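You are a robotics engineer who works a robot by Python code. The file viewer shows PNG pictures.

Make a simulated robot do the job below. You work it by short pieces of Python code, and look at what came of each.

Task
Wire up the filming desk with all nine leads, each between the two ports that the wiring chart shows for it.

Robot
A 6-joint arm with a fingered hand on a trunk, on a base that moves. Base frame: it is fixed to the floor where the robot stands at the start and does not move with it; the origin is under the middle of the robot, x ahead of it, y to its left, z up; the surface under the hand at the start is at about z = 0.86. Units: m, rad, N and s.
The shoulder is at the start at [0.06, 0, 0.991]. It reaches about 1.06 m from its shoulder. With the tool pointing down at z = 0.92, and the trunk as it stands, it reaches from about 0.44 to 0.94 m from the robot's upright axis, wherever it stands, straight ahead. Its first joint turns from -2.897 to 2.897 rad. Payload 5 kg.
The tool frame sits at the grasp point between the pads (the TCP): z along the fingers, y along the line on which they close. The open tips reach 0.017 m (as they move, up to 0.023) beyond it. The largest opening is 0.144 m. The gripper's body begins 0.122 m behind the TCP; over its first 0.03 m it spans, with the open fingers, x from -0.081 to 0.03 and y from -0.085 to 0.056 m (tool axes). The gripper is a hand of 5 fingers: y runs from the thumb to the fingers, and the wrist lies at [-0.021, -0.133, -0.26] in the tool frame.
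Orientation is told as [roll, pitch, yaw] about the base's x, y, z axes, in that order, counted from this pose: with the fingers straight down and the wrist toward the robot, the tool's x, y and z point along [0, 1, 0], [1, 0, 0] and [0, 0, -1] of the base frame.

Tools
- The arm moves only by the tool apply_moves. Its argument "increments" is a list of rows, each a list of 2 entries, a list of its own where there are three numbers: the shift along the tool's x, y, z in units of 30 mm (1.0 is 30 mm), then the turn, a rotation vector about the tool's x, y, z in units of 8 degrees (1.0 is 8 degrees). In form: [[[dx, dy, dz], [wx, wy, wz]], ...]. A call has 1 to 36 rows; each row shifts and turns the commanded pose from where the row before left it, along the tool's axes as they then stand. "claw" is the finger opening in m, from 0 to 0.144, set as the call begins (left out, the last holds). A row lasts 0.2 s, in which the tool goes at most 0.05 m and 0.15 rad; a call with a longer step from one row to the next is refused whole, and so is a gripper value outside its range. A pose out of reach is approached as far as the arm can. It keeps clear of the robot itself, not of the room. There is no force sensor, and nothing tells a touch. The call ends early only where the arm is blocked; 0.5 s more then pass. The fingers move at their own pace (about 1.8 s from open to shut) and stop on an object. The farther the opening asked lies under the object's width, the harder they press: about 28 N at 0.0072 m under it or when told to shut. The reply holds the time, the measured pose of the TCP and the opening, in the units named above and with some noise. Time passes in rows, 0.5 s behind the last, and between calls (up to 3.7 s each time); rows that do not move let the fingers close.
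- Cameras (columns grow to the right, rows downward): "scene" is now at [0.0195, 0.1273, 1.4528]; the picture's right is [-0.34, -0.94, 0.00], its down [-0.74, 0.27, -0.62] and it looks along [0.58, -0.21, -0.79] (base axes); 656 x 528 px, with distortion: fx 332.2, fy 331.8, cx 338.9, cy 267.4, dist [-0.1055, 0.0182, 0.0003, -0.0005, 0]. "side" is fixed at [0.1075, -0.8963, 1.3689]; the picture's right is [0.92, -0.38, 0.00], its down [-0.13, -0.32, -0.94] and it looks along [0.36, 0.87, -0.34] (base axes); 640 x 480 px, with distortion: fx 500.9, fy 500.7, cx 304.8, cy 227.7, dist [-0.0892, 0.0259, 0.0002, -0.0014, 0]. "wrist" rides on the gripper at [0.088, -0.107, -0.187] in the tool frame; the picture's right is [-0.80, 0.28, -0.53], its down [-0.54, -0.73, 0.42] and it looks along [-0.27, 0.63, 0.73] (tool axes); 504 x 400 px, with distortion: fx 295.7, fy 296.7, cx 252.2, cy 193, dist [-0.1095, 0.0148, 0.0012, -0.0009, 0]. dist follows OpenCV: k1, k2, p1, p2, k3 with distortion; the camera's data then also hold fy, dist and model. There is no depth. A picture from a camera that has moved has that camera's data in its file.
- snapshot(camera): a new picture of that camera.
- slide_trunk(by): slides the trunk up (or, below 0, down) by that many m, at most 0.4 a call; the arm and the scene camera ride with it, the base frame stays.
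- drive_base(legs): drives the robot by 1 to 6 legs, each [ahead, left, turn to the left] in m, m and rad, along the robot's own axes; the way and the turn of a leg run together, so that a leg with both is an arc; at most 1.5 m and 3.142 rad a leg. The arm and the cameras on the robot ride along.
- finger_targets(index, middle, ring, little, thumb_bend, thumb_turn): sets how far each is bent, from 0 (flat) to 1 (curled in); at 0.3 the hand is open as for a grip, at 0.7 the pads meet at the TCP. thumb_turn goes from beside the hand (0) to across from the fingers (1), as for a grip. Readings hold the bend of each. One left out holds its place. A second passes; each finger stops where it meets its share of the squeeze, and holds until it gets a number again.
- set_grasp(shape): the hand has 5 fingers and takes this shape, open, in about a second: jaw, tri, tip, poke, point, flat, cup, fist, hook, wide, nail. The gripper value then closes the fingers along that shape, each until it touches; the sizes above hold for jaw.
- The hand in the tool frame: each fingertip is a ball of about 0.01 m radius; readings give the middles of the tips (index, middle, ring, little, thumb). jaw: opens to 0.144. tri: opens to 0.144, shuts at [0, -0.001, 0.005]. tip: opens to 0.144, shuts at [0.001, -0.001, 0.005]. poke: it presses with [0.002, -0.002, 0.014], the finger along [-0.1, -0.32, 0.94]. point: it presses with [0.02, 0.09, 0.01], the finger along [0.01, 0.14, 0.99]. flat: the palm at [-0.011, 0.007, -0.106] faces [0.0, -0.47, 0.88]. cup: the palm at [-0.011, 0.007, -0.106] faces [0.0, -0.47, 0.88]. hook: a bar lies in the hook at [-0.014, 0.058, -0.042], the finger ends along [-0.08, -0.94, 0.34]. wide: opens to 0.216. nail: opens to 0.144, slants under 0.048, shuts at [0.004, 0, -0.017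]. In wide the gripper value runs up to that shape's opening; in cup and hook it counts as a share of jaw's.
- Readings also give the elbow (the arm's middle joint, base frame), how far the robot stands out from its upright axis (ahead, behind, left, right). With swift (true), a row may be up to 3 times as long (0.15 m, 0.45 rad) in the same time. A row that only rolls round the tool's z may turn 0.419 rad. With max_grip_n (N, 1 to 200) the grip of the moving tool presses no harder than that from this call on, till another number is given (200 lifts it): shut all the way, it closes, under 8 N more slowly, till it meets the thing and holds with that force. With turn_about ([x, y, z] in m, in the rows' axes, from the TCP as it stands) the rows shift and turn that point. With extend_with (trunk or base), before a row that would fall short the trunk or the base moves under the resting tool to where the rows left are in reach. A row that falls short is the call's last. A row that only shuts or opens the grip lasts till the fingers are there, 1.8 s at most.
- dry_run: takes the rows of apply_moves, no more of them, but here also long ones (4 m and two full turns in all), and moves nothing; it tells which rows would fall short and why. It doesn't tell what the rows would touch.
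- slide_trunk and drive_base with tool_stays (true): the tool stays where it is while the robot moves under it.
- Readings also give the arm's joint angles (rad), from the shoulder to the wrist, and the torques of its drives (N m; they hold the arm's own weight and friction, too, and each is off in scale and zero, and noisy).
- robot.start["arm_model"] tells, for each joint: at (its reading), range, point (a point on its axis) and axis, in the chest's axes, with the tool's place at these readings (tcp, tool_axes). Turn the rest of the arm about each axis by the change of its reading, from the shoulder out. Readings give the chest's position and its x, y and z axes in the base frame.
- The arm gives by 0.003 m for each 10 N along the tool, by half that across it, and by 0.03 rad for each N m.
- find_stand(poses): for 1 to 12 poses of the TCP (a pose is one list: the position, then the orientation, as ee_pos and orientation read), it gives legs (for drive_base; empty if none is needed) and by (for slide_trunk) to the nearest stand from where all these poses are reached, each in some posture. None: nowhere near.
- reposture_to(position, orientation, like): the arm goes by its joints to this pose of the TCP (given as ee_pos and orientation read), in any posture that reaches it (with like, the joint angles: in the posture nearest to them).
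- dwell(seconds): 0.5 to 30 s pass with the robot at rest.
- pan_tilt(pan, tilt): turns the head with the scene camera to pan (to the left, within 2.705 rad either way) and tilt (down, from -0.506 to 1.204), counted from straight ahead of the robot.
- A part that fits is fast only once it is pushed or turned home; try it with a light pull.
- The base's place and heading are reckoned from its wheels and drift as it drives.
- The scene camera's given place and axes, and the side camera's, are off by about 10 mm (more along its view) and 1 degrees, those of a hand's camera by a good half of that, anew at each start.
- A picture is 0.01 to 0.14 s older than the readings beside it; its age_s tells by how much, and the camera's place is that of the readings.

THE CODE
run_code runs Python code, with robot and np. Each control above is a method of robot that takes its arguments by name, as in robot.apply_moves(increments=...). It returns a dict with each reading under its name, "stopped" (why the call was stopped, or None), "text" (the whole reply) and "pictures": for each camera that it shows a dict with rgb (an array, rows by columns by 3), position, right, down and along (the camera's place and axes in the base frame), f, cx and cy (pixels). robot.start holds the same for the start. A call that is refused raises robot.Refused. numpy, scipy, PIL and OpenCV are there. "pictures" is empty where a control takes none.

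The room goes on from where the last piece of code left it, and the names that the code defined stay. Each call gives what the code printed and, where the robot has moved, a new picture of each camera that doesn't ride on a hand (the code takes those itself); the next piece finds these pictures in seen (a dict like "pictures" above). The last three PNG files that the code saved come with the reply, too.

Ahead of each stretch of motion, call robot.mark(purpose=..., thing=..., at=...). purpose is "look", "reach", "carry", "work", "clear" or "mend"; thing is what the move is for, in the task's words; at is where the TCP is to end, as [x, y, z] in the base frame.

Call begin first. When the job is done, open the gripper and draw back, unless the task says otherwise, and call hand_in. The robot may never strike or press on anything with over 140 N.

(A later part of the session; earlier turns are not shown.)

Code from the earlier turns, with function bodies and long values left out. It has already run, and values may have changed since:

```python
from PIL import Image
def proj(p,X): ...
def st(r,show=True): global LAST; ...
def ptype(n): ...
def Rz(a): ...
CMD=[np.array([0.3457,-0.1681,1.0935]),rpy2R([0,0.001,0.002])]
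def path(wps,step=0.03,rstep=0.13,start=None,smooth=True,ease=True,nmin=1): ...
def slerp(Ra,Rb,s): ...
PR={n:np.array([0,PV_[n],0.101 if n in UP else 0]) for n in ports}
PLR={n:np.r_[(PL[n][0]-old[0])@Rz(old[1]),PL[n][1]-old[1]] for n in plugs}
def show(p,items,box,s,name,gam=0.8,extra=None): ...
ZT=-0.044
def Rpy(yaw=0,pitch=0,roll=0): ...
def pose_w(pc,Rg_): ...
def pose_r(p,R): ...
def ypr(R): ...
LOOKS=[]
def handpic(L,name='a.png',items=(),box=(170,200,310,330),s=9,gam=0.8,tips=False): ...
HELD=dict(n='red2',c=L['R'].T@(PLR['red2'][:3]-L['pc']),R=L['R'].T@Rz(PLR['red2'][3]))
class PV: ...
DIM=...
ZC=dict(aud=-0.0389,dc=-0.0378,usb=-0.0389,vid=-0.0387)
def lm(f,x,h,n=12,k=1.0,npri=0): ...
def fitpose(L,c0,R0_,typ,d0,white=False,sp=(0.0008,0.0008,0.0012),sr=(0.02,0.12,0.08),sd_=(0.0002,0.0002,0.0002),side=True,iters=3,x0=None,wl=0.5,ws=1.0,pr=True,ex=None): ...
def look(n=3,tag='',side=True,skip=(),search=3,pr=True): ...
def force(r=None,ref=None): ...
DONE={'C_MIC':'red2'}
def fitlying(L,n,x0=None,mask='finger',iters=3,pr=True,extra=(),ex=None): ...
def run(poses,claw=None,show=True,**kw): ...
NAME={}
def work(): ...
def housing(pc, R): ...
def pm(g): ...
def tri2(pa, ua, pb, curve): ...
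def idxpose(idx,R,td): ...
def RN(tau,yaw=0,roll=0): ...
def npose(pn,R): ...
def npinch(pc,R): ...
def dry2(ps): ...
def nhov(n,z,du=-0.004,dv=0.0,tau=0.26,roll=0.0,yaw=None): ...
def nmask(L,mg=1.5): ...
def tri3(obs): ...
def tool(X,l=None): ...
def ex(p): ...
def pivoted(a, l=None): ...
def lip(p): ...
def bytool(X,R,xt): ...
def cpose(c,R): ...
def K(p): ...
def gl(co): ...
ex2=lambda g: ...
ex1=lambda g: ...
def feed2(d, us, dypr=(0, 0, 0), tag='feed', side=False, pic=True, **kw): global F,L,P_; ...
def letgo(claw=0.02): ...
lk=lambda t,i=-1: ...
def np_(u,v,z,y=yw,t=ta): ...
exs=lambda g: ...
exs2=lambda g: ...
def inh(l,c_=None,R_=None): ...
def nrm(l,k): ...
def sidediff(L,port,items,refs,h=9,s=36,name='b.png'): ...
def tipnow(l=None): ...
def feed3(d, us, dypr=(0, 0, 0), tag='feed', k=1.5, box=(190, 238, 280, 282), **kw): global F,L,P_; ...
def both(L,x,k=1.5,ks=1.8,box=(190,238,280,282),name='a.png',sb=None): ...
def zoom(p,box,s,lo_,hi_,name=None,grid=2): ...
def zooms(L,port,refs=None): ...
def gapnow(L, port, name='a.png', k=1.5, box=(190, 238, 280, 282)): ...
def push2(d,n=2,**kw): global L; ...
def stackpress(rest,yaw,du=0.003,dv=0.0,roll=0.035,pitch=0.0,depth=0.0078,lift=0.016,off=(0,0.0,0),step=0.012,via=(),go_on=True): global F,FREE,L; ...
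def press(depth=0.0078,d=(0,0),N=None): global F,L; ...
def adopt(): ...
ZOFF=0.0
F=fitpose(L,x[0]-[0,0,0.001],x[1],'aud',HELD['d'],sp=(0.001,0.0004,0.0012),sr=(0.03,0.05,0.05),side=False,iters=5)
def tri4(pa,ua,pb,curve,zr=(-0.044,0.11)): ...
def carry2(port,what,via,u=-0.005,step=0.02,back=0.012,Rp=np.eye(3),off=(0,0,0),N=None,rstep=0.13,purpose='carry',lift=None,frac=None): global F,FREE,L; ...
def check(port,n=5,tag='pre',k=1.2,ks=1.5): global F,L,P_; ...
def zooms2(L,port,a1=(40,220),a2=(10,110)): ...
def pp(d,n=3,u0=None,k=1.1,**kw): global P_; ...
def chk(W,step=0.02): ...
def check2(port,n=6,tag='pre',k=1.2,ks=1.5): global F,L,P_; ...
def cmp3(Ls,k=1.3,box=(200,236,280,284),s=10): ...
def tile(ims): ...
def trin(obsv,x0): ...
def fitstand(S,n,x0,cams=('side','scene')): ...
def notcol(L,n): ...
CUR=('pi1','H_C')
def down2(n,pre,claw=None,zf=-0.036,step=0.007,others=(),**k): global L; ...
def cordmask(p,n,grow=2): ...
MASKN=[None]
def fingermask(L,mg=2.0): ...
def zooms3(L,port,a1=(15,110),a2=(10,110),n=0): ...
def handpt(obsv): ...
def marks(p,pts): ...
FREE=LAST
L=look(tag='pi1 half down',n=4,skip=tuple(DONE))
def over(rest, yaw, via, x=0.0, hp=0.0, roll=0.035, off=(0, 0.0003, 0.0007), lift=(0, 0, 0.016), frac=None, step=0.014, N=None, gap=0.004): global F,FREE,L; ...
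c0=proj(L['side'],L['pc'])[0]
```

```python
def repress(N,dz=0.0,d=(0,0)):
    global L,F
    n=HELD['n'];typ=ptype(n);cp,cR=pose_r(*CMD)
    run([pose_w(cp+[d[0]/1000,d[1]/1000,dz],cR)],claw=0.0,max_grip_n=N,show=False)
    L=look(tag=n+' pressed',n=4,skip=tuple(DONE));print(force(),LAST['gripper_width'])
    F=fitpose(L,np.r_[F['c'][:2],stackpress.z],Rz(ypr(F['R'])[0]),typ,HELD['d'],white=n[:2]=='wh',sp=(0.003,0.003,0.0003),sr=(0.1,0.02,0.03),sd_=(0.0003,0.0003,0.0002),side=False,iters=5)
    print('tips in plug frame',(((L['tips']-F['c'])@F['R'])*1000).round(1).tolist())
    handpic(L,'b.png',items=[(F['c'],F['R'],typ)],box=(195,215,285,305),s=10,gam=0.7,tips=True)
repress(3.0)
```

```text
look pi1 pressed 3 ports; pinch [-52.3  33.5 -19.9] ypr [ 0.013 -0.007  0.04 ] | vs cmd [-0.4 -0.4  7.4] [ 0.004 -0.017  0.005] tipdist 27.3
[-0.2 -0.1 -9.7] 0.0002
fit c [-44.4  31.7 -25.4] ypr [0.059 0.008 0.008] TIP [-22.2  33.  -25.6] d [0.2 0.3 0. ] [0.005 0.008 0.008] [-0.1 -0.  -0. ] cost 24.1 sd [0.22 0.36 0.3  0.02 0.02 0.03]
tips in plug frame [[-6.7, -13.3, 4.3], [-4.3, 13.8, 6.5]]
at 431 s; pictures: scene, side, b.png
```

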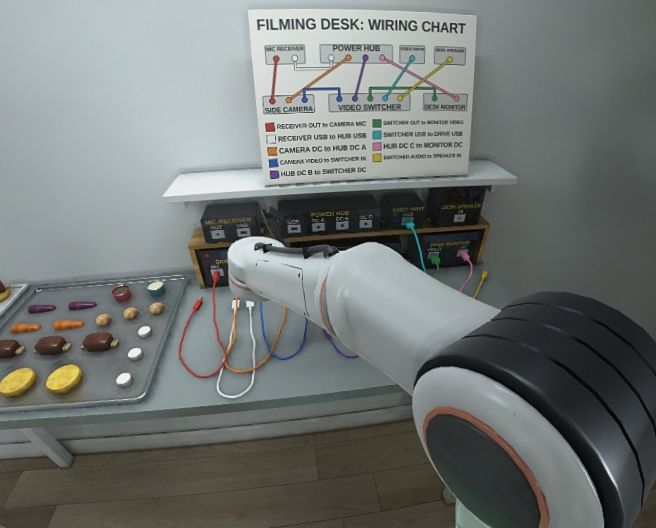

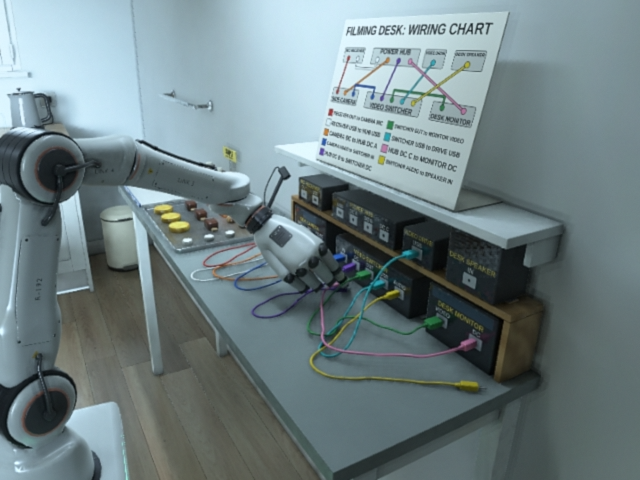

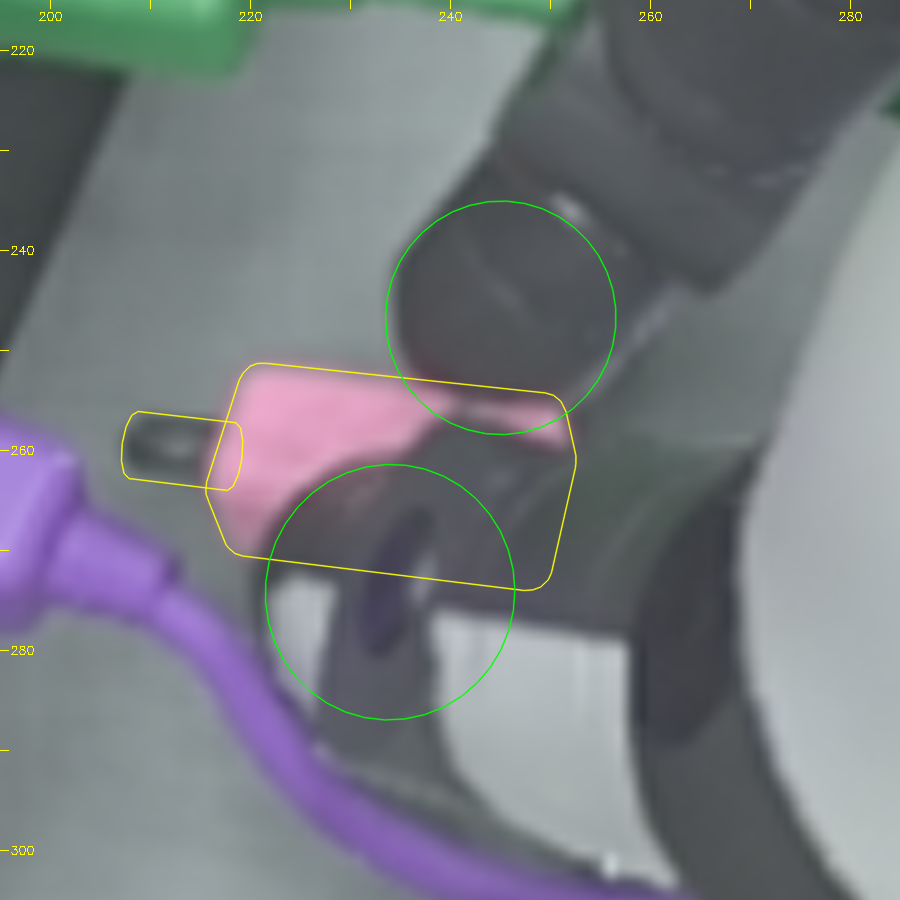

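```python
def sink(claw,z,N=6,d=(0,0)):
    global L,F
    n=HELD['n'];typ=ptype(n);cp,cR=pose_r(*CMD)
    run([pose_w(np.r_[cp[:2]+np.array(d)/1000,z],cR)]*2,claw=claw,max_grip_n=N,show=False)
    L=look(tag=n+' sunk',n=4,skip=tuple(DONE));print(force(),LAST['gripper_width'])
    F=fitpose(L,np.r_[F['c'][:2],stackpress.z],Rz(ypr(F['R'])[0]),typ,HELD['d'],white=n[:2]=='wh',sp=(0.003,0.003,0.0003),sr=(0.15,0.02,0.03),sd_=(0.0003,0.0003,0.0002),side=False,iters=5)
    print('tips in plug frame',(((L['tips']-F['c'])@F['R'])*1000).round(1).tolist())
    handpic(L,'b.png',items=[(F['c'],F['R'],typ)],box=(195,215,285,305),s=10,gam=0.7,tips=True)
sink(0.012,-0.0258,d=(0.8,-0.8))
```

```text
look pi1 sunk 3 ports; pinch [-52.2  33.4 -24.5] ypr [0.014 0.004 0.04 ] | vs cmd [-1.1  0.3  1.3] [ 0.005 -0.006  0.005] tipdist 30.9
[-0.1 -1.6 -0. ] 0.0147
fit c [-47.5  34.3 -25.4] ypr [0.216 0.004 0.007] TIP [-25.7  39.1 -25.5] d [-3.1  2.2  0. ] [0.157 0.004 0.007] [ 0.1 -0.   0. ] cost 14.3 sd [0.2  0.22 0.29 0.01 0.02 0.03]
tips in plug frame [[-7.7, -16.1, 1.7], [-1.4, 14.1, 1.9]]
at 432 s; pictures: scene, side, b.png
```

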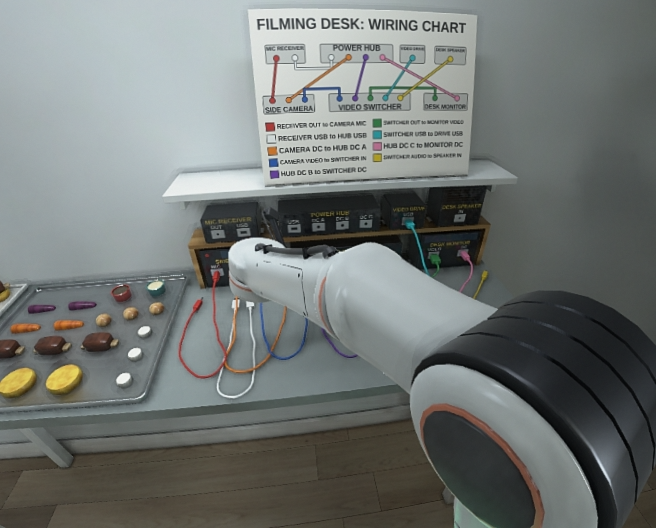

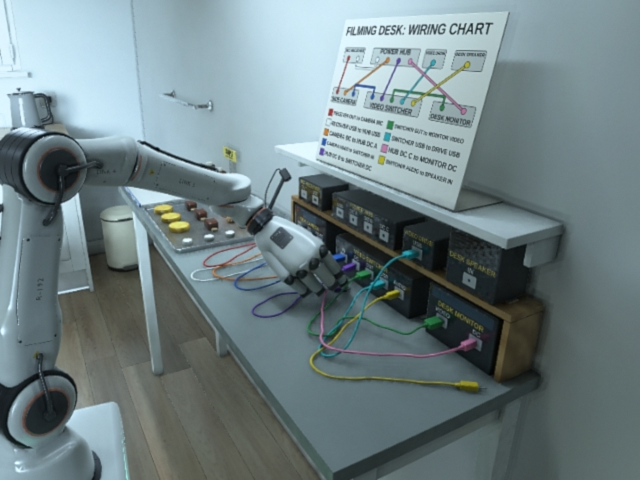

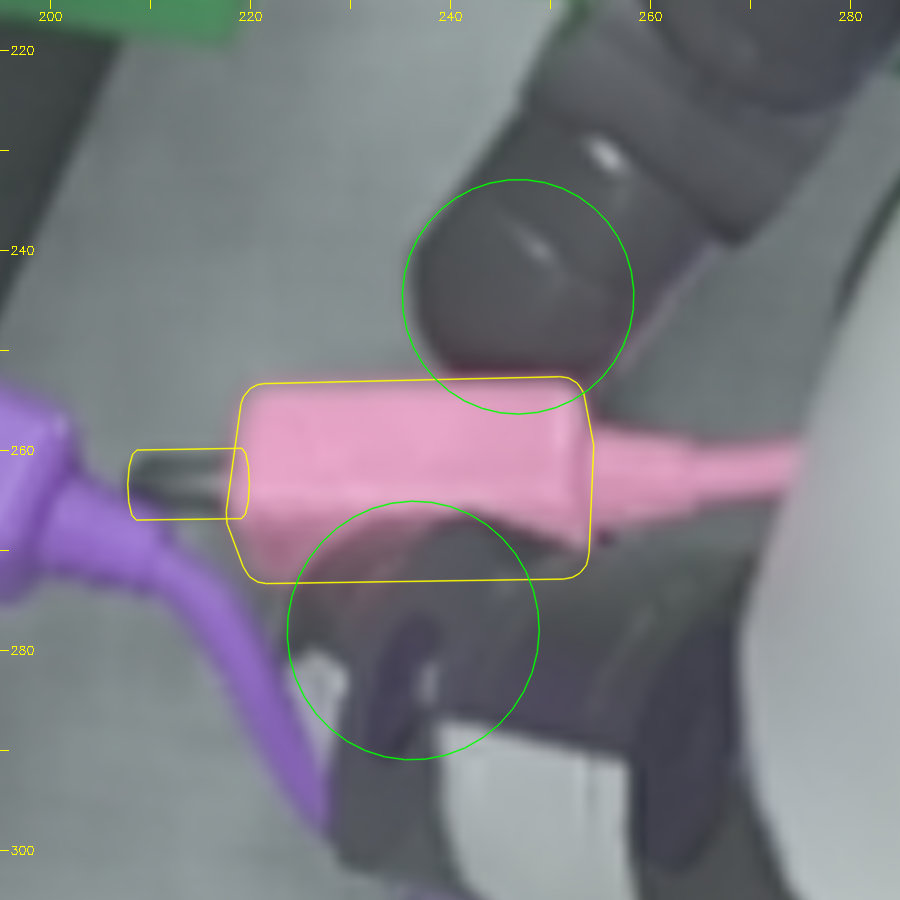

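```python
sink(0.0,-0.0264,N=16)
adopt()
```

```text
look pi1 sunk 3 ports; pinch [-52.4  33.5 -25. ] ypr [0.015 0.005 0.038] | vs cmd [-1.2  0.4  1.4] [ 0.006 -0.005  0.003] tipdist 28.4
[ 1.2 -2.7  2.1] 0.0098
fit c [-47.3  33.6 -25.4] ypr [0.185 0.001 0.006] TIP [-25.4  37.7 -25.4] d [ 0.2 -0.6  0. ] [-0.031  0.001  0.006] [0.1 0.  0. ] cost 12.7 sd [0.21 0.23 0.3  0.02 0.02 0.03]
tips in plug frame [[-6.4, -14.3, 1.2], [-2.7, 13.9, 0.8]]
in hand [ 5.1  0.1 -0.4] [ 0.17   0.002 -0.033]
at 433 s; pictures: scene, side, b.png
```

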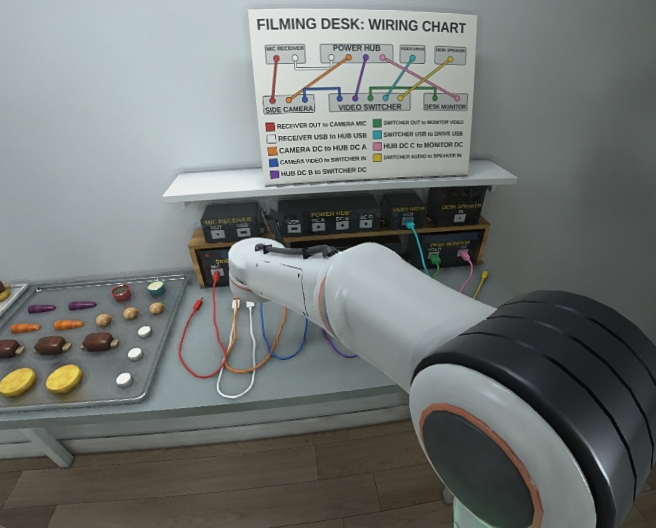

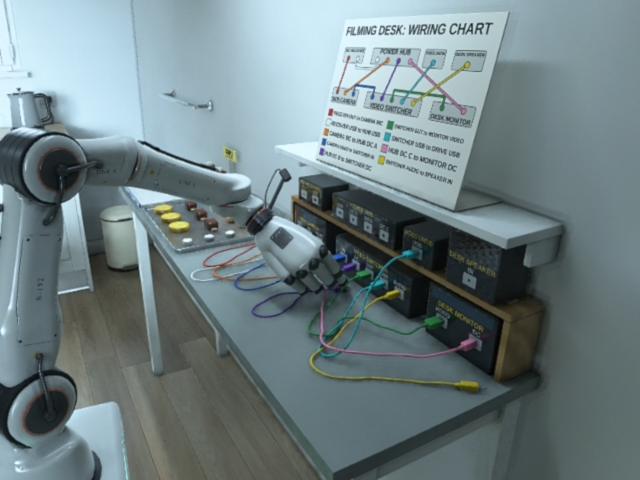

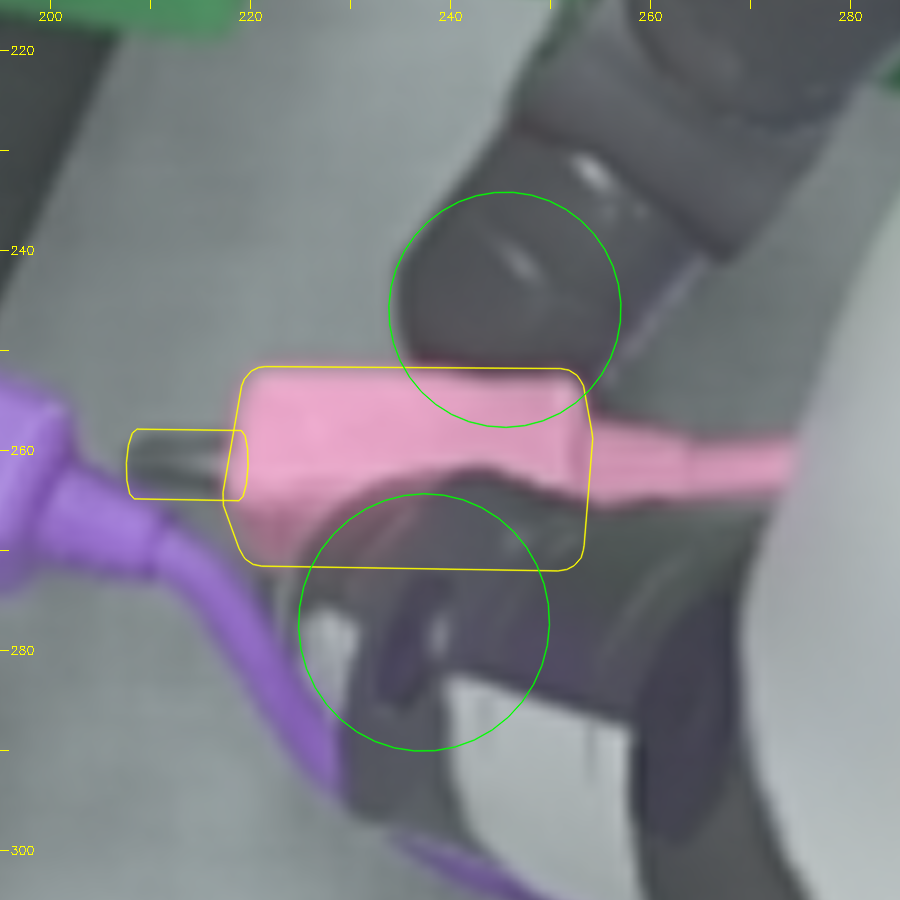

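```python
carry2('H_C','pink plug to H_C',[(-0.066,0.020,0.025),(-0.074,-0.018,0.082)],Rp=Rpy(0,-0.015,-0.03),N=18,off=(0,0.0003,0.0003),lift=(-0.007,-0.004,0.016),step=0.02)
zooms3(L,'H_C',n=10)
```

```text
rows 15 camera gap 62.8
look pi1 pre 0 ports; pinch [-32.4 -40.9 101.6] ypr [-0.166 -0.021  0.005] | vs cmd [-0.2 -1.   0.4] [ 0.004 -0.005 -0.002] tipdist 28.4
[] 0.0098 [0.0022, 0.014, 0.0045] [0.0, -0.0143, 0.004] [0. 0. 0.]
fit c [-27.5 -41.5 101.6] ypr [-0.003 -0.042 -0.015] TIP [ -5.3 -41.5 102.5] d [-0.2  0.2  0.2] [-0.007 -0.022  0.017] [-0.  0.  0.] cost 35.0 sd [0.27 0.33 0.52 0.02 0.03 0.05]
tip by calibration [-5.1 -0.6  0.8] by picture [-5.3 -0.5  1.5]
port at [202.64 262.5 ] [383.3 235.1]
at 437 s; pictures: scene, side, a.png, b.png
```

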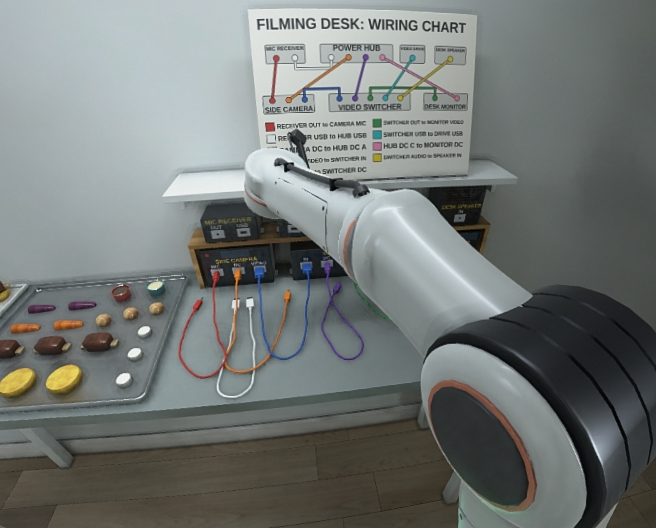

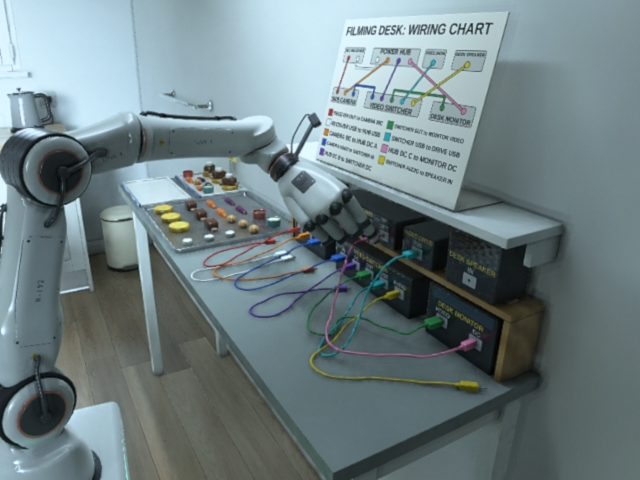

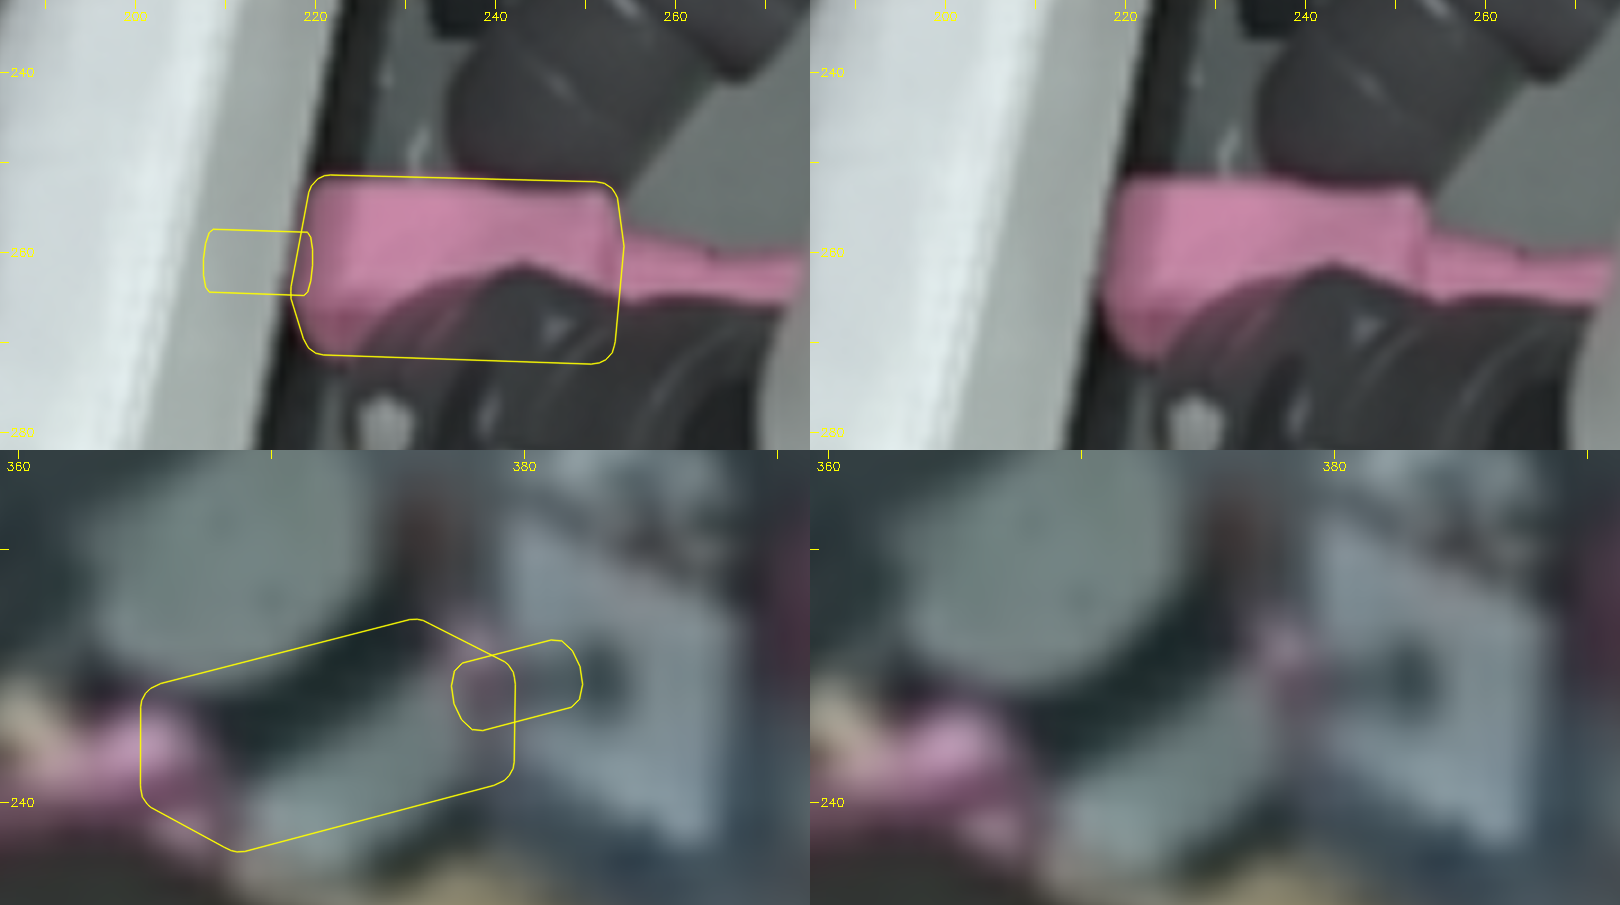

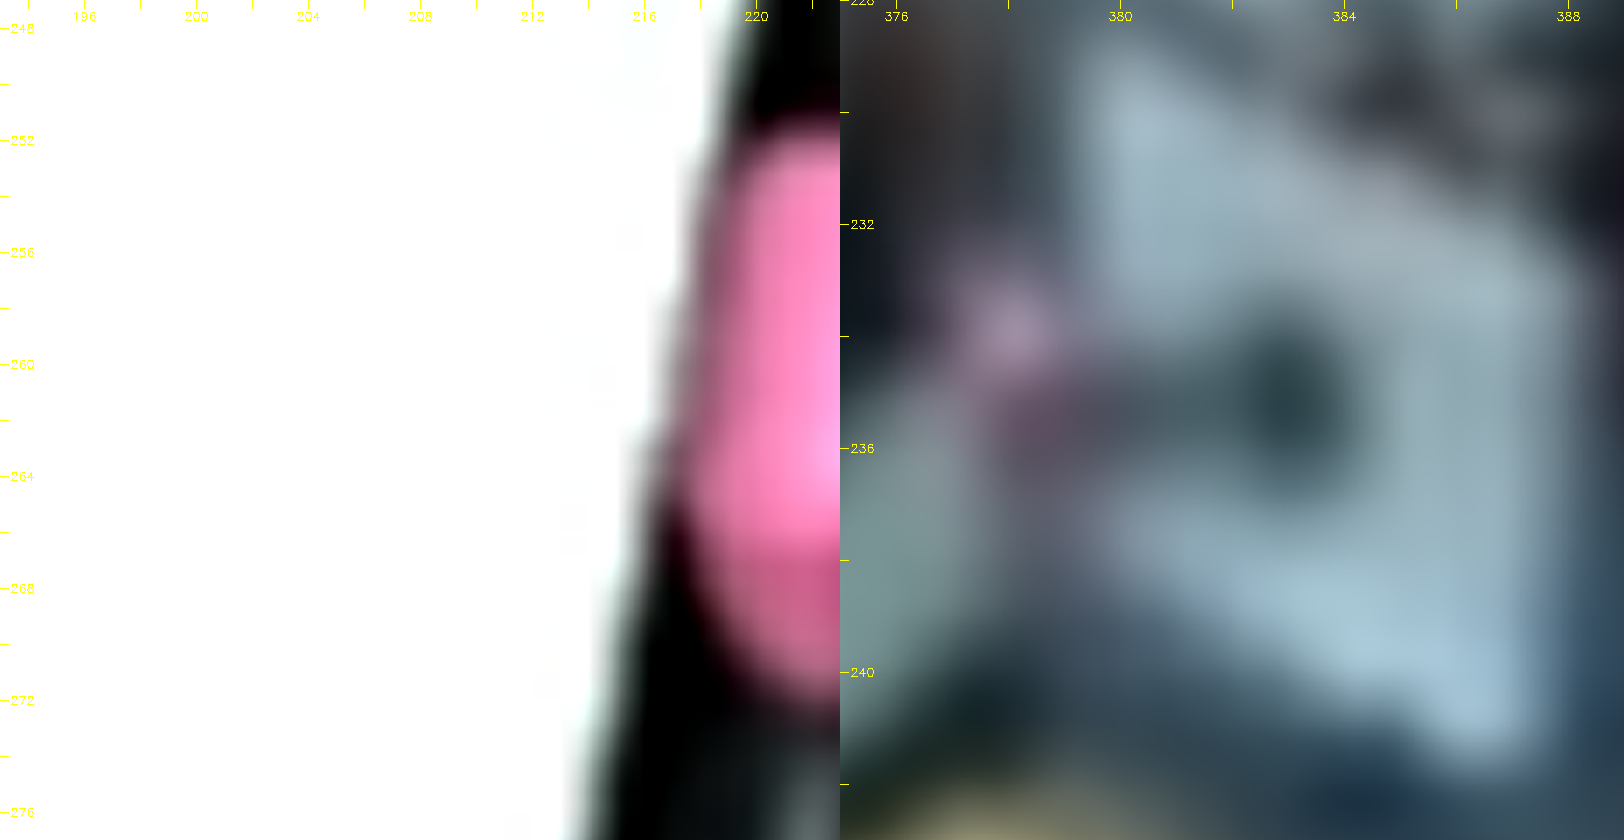

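```python
feed3((0.6,-0.4),(1.8,3.6),dypr=(0,0.01,0),k=1.3)
zooms3(L,'H_C',n=12)
```

```text
look pi1 feed 0 ports; pinch [-31.1 -39.9 102.2] ypr [-0.171 -0.009  0.004] | vs cmd [-2.4 -0.6  1. ] [-0.001 -0.002 -0.001] tipdist 28.4
[] force [-0.3  0.3  0.2] cmd [-28.7 -39.3 101.2]
tip [-3.8  0.3  1. ] [-0.001 -0.007 -0.031]
port at [204.47 261.69] [383.3 235.1]
at 438 s; pictures: scene, side, a.png, b.png
```

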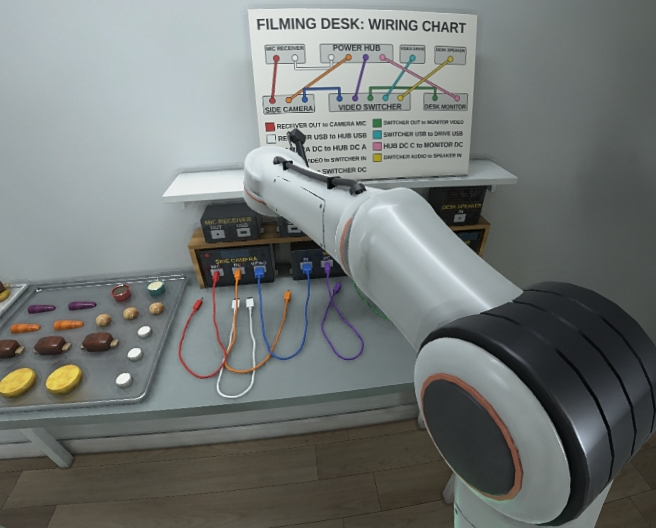

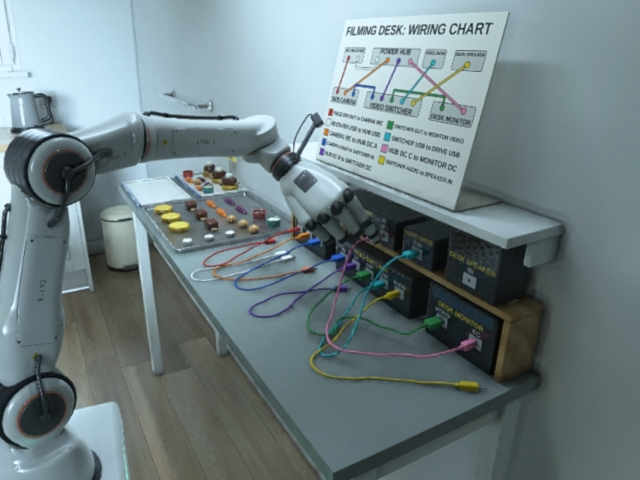

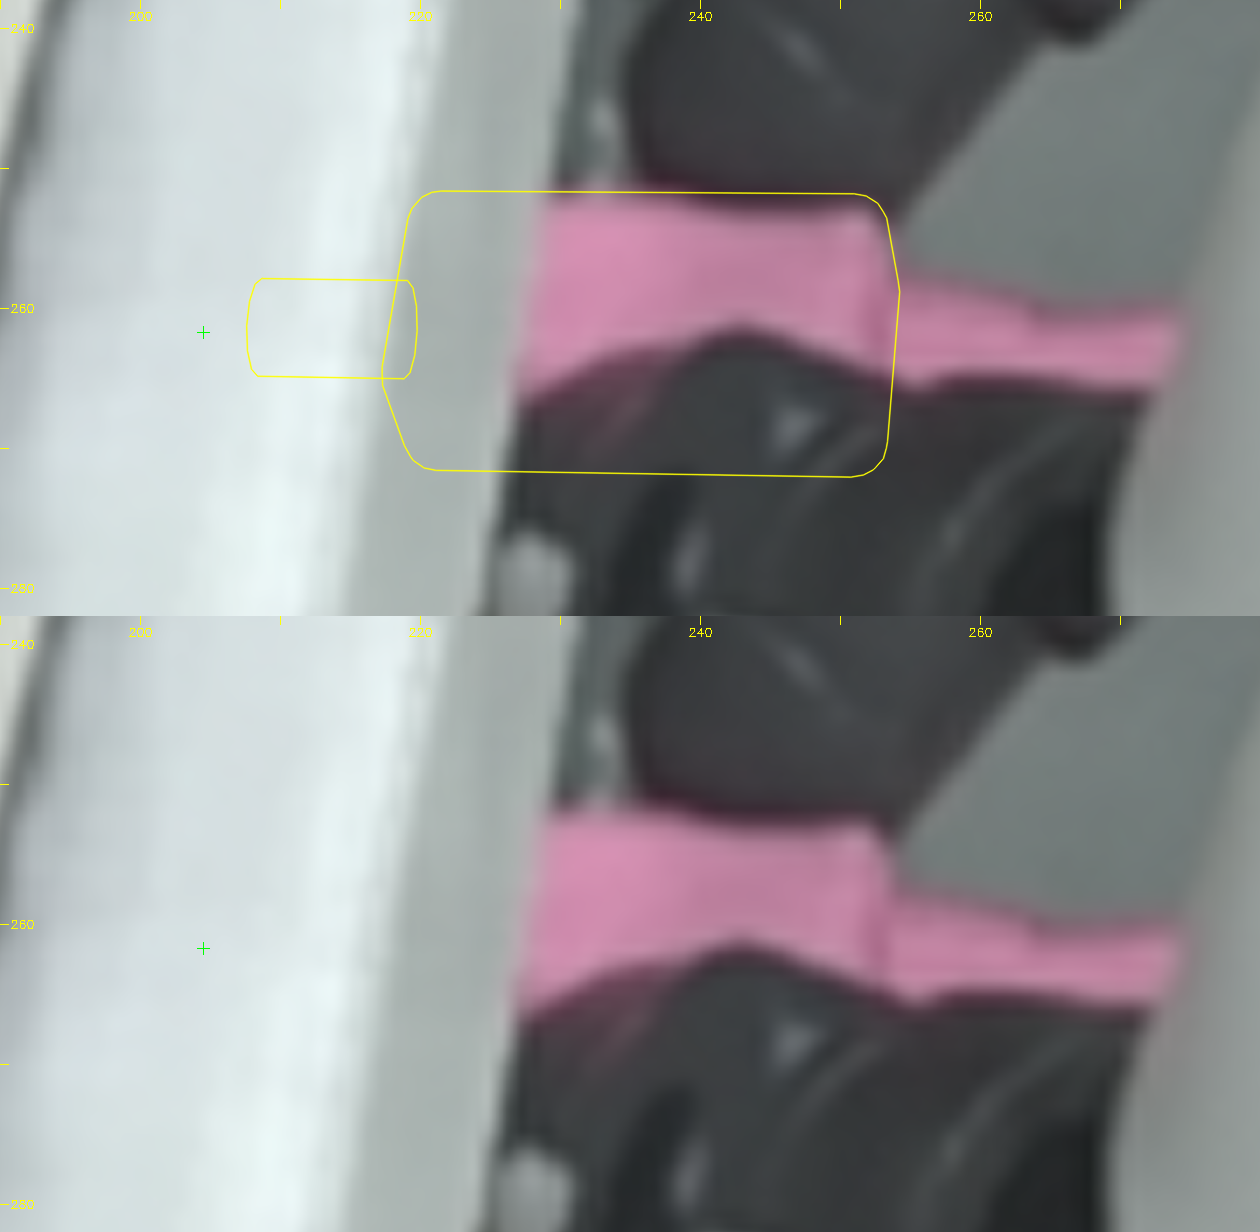

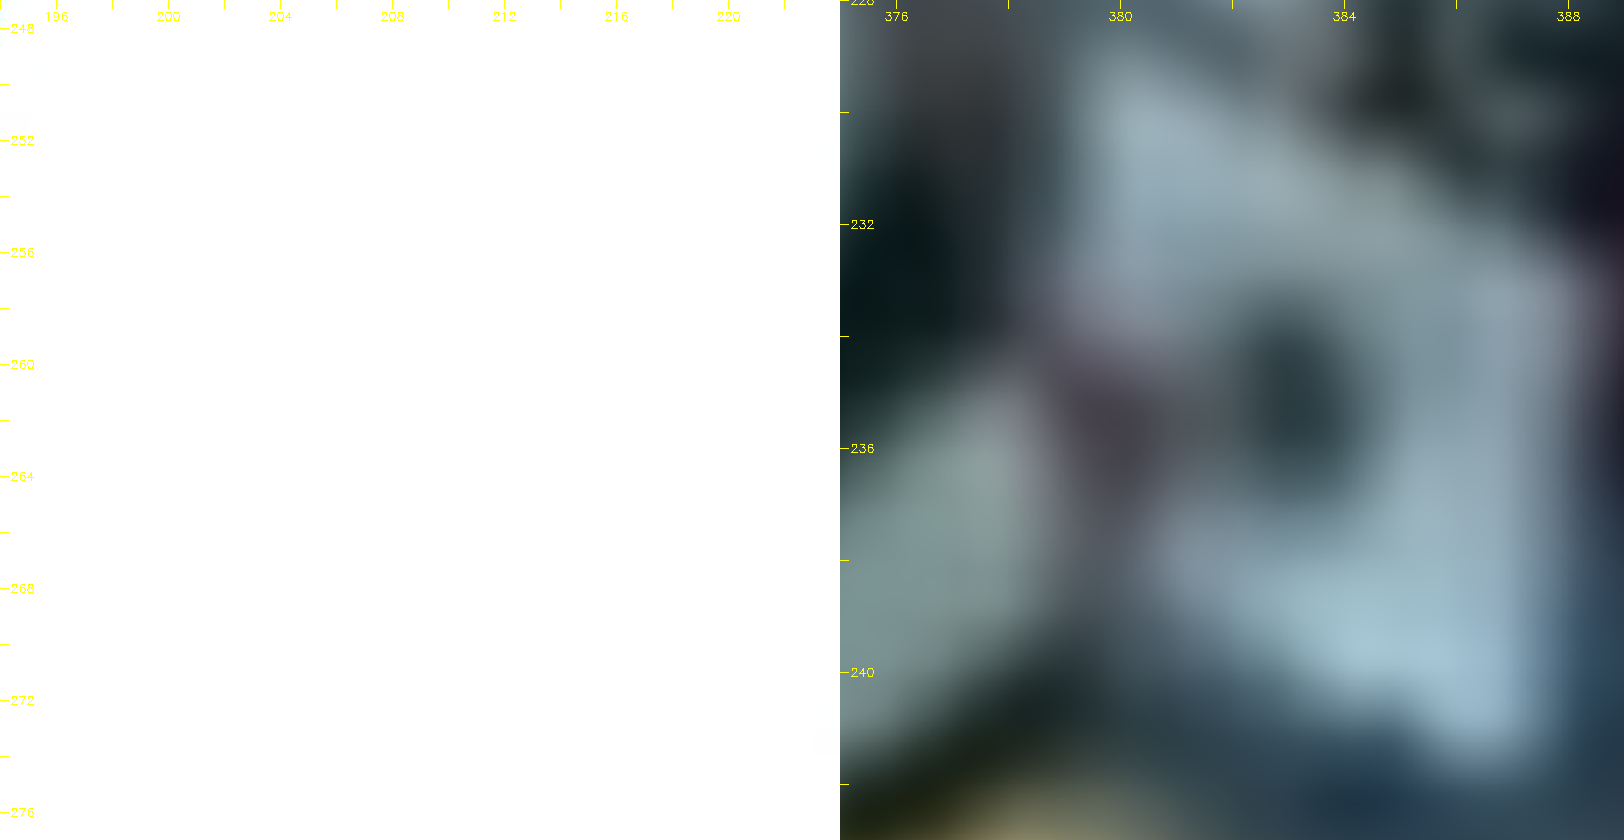

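```python
def homeitems(): return [(PR[p]-[DIM[ptype(n)][0]/2+0.0002,0,0],np.eye(3),ptype(n)) for p,n in DONE.items()]
Lp=lk('pi1 zoom',1)
Image.fromarray(np.hstack([show(l['cam'],homeitems(),(160,100,360,400),4,None,0.75) for l in(Lp,L)])).save('a.png')
print(Lp['pc'],[ (i,l['tag']) for i,l in enumerate(LOOKS) if l['tag']=='pi1 zoom'])
```

```text
[-0.0254 -0.0437  0.1053] [(253, 'pi1 zoom'), (255, 'pi1 zoom'), (272, 'pi1 zoom'), (274, 'pi1 zoom')]
at 438 s; pictures: a.png
```

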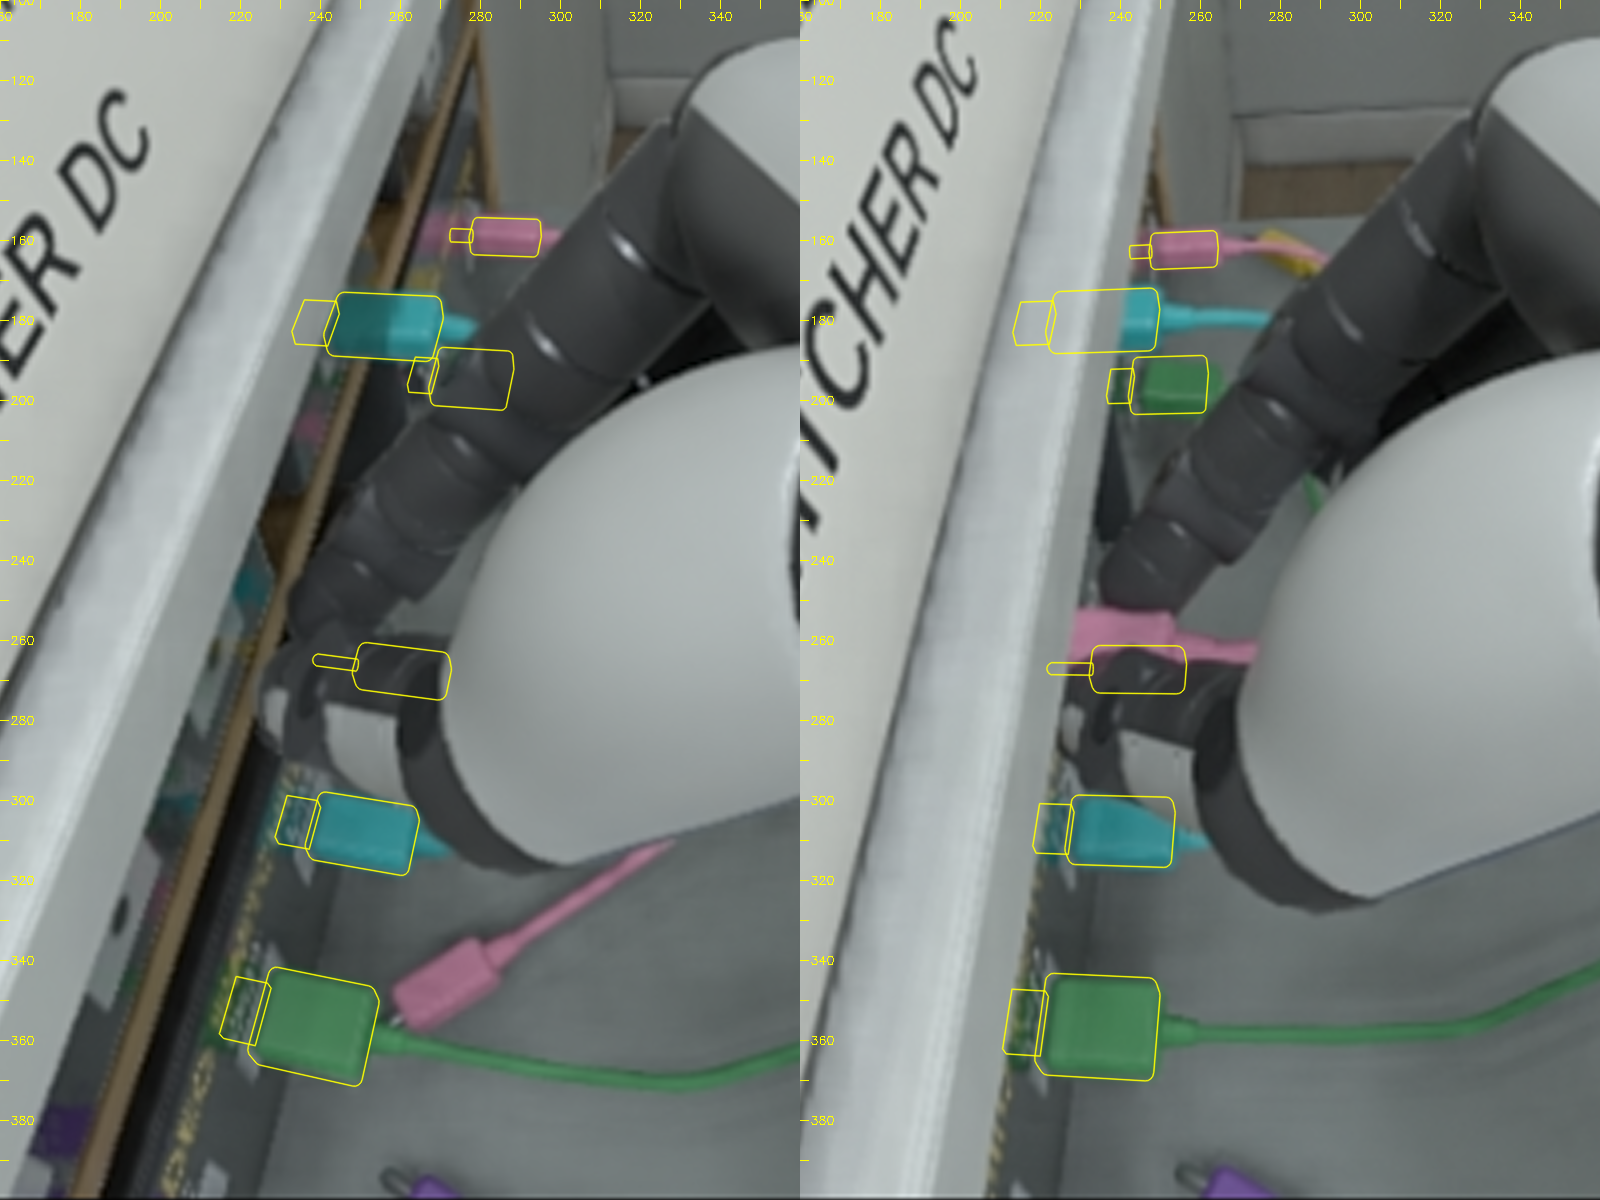

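```python
def shelfmask(p,mg=2.5):
    # pixels hidden by the white shelf
    a,b=proj(p,np.array([[-0.042,-0.10,0.197],[-0.042,0.03,0.197]])+[0,p['position'][1]-0.08,0])
    E=proj(p,np.c_[np.full(60,-0.042),p['position'][1]+np.linspace(-0.35,0.02,60),np.full(60,0.197)]);o=np.argsort(E[:,1])
    return lambda g:(g[...,0]<np.interp(g[...,1],E[o,1],E[o,0])+mg)&(p['position'][2]>0.2)
def handzone(g):
    x,y=g[...,0],g[...,1]
    return (x>218)&(y<300+np.clip((x-225)*0.45,0,28))&(y>238-(x-232)*1.12-12)
def plugshift(l,port,pr=True):
    n=DONE[port];typ=ptype(n);c=PR[port]-[DIM[typ][0]/2+0.0002,0,0];x=np.zeros(2);sm=shelfmask(l['cam']);cm=cordmask(l['cam'],n,1)
    dd=np.array(DIM[typ]);dd[3]=0.0002
    for it_ in range(3):
        v=PV(l['cam'],c+np.r_[x,0],np.eye(3),typ,m=3.5,excl=lambda g:sm(g)|cm(g)|handzone(g),wl=0.1,white=n[:2]=='wh')
        if not v.ok: return None
        x,cst,sd,r=lm(lambda x:np.r_[v.res(c+np.r_[x,0],np.eye(3),dd)*0.2,x/0.004],x,[1e-4,1e-4],npri=2,k=0.5)
    if pr: print(' ',port,(x*1000).round(2),(sd*1000).round(2),'n',len(r))
    return c+np.r_[x,0],sd
for l in (lk('pi1 zoom',0),lk('pi1 zoom',1),lk('pi1 zoom',2),lk('pi1 zoom',3)):
    print(l['tag'],(l['pc']*1000).round(1))
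    for port in('D_USB','M_DC','M_VID','W_USB','W_OUT'): plugshift(l,port)
```

```text
pi1 zoom [-29.4 -44.1 106.4]
  D_USB [0.2  0.15] [0.3 0.2] n 1392
  M_DC [0.41 0.53] [1.22 1.36] n 696
  W_USB [-0.68 -0.41] [0.44 0.35] n 848
  W_OUT [-0.56  0.34] [0.33 0.2 ] n 2640
pi1 zoom [-25.4 -43.7 105.3]
  D_USB [-0.19 -0.36] [0.43 0.25] n 1196
  M_DC [-0.36  0.65] [1.35 1.38] n 632
  W_USB [-0.99 -0.75] [0.51 0.37] n 692
  W_OUT [-0.7  -0.09] [0.33 0.2 ] n 2610
pi1 zoom [-32.4 -40.9 101.6]
  D_USB [0.21 1.04] [0.45 0.24] n 954
  M_DC [1.56 0.31] [0.97 0.91] n 918
  M_VID [-3.27  3.3 ] [0.81 1.19] n 786
  W_USB [-0.24  0.  ] [0.37 0.33] n 1202
  W_OUT [0.19 0.6 ] [0.34 0.2 ] n 2812
pi1 zoom [-31.1 -39.9 102.2]
  D_USB [-0.84 -0.12] [0.32 0.21] n 796
  M_DC [-0.17 -0.87] [0.8  0.71] n 862
  M_VID [-4.86  2.42] [0.76 1.11] n 786
  W_USB [-1.64  0.08] [0.35 0.35] n 1074
  W_OUT [-1.66  0.67] [0.3 0.2] n 2888
at 438 s; pictures: none, as the robot has not moved
```

```python
LM={'D_USB':(0.45,0.2),'W_USB':(-0.4,-0.3),'W_OUT':(-0.2,0.4)}
def lmshift(l,ports=None):
    out={}
    for p in (ports or LM):
        r=plugshift(l,p,pr=False)
        if r is not None: out[p]=(((r[0]-(PR[p]-[DIM[ptype(DONE[p])][0]/2+0.0002,0,0]))[:2]*1000)-LM.get(p,(0,0))).round(2).tolist()
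    print('landmark shifts',out);return out
def step(d,n=2,k=1.3,**kw):
    global L
    cp,cR=pose_r(*CMD);d=np.array(d,float)/1000
    run([pose_w(cp+d*[(i+1)/n,1,1],cR) for i in range(n)],show=False,**kw)
    L=look(tag=CUR[0]+' push',n=8,skip=tuple(DONE)+(CUR[1],));print('force',force(),'cmd',(L['cmd'][0]*1000).round(1),LAST['fingertips'][0],LAST['fingertips'][4]);lmshift(L)
    b=proj(L['side'],PR[CUR[1]])[0].round();n_=CUR[0];typ=ptype(n_);x=(PR[CUR[1]]-[DIM[typ][0]/2+0.0002,0,0],np.eye(3),typ)
    o1=np.vstack([show(nrm(L,k),y,(200,240,280,282),10,None,0.8) for y in([x],[inh(L)])]);o2=zoom(L['side'],(b[0]-21,b[1]-14,b[0]+7,b[1]+14),30,10,130)
    Image.fromarray(np.hstack([o1[:840],o2[:840]])).save('b.png')
work()
step((5.0,0.5,0.0),n=3)
```

```text
look pi1 push 0 ports; pinch [-26.1 -40.7 101.4] ypr [-0.171 -0.006  0.005] | vs cmd [-2.4 -1.9  0.2] [-0.001  0.     0.001] tipdist 28.9
force [ 3.7  0.4 -0.1] cmd [-23.7 -38.8 101.2] [0.0022, 0.014, 0.0045] [-0.0007, -0.0147, 0.0037]
landmark shifts {'D_USB': [-1.28, 0.14], 'W_USB': [-2.92, 0.63], 'W_OUT': [-2.79, -0.3]}
at 439 s; pictures: scene, side, b.png
```

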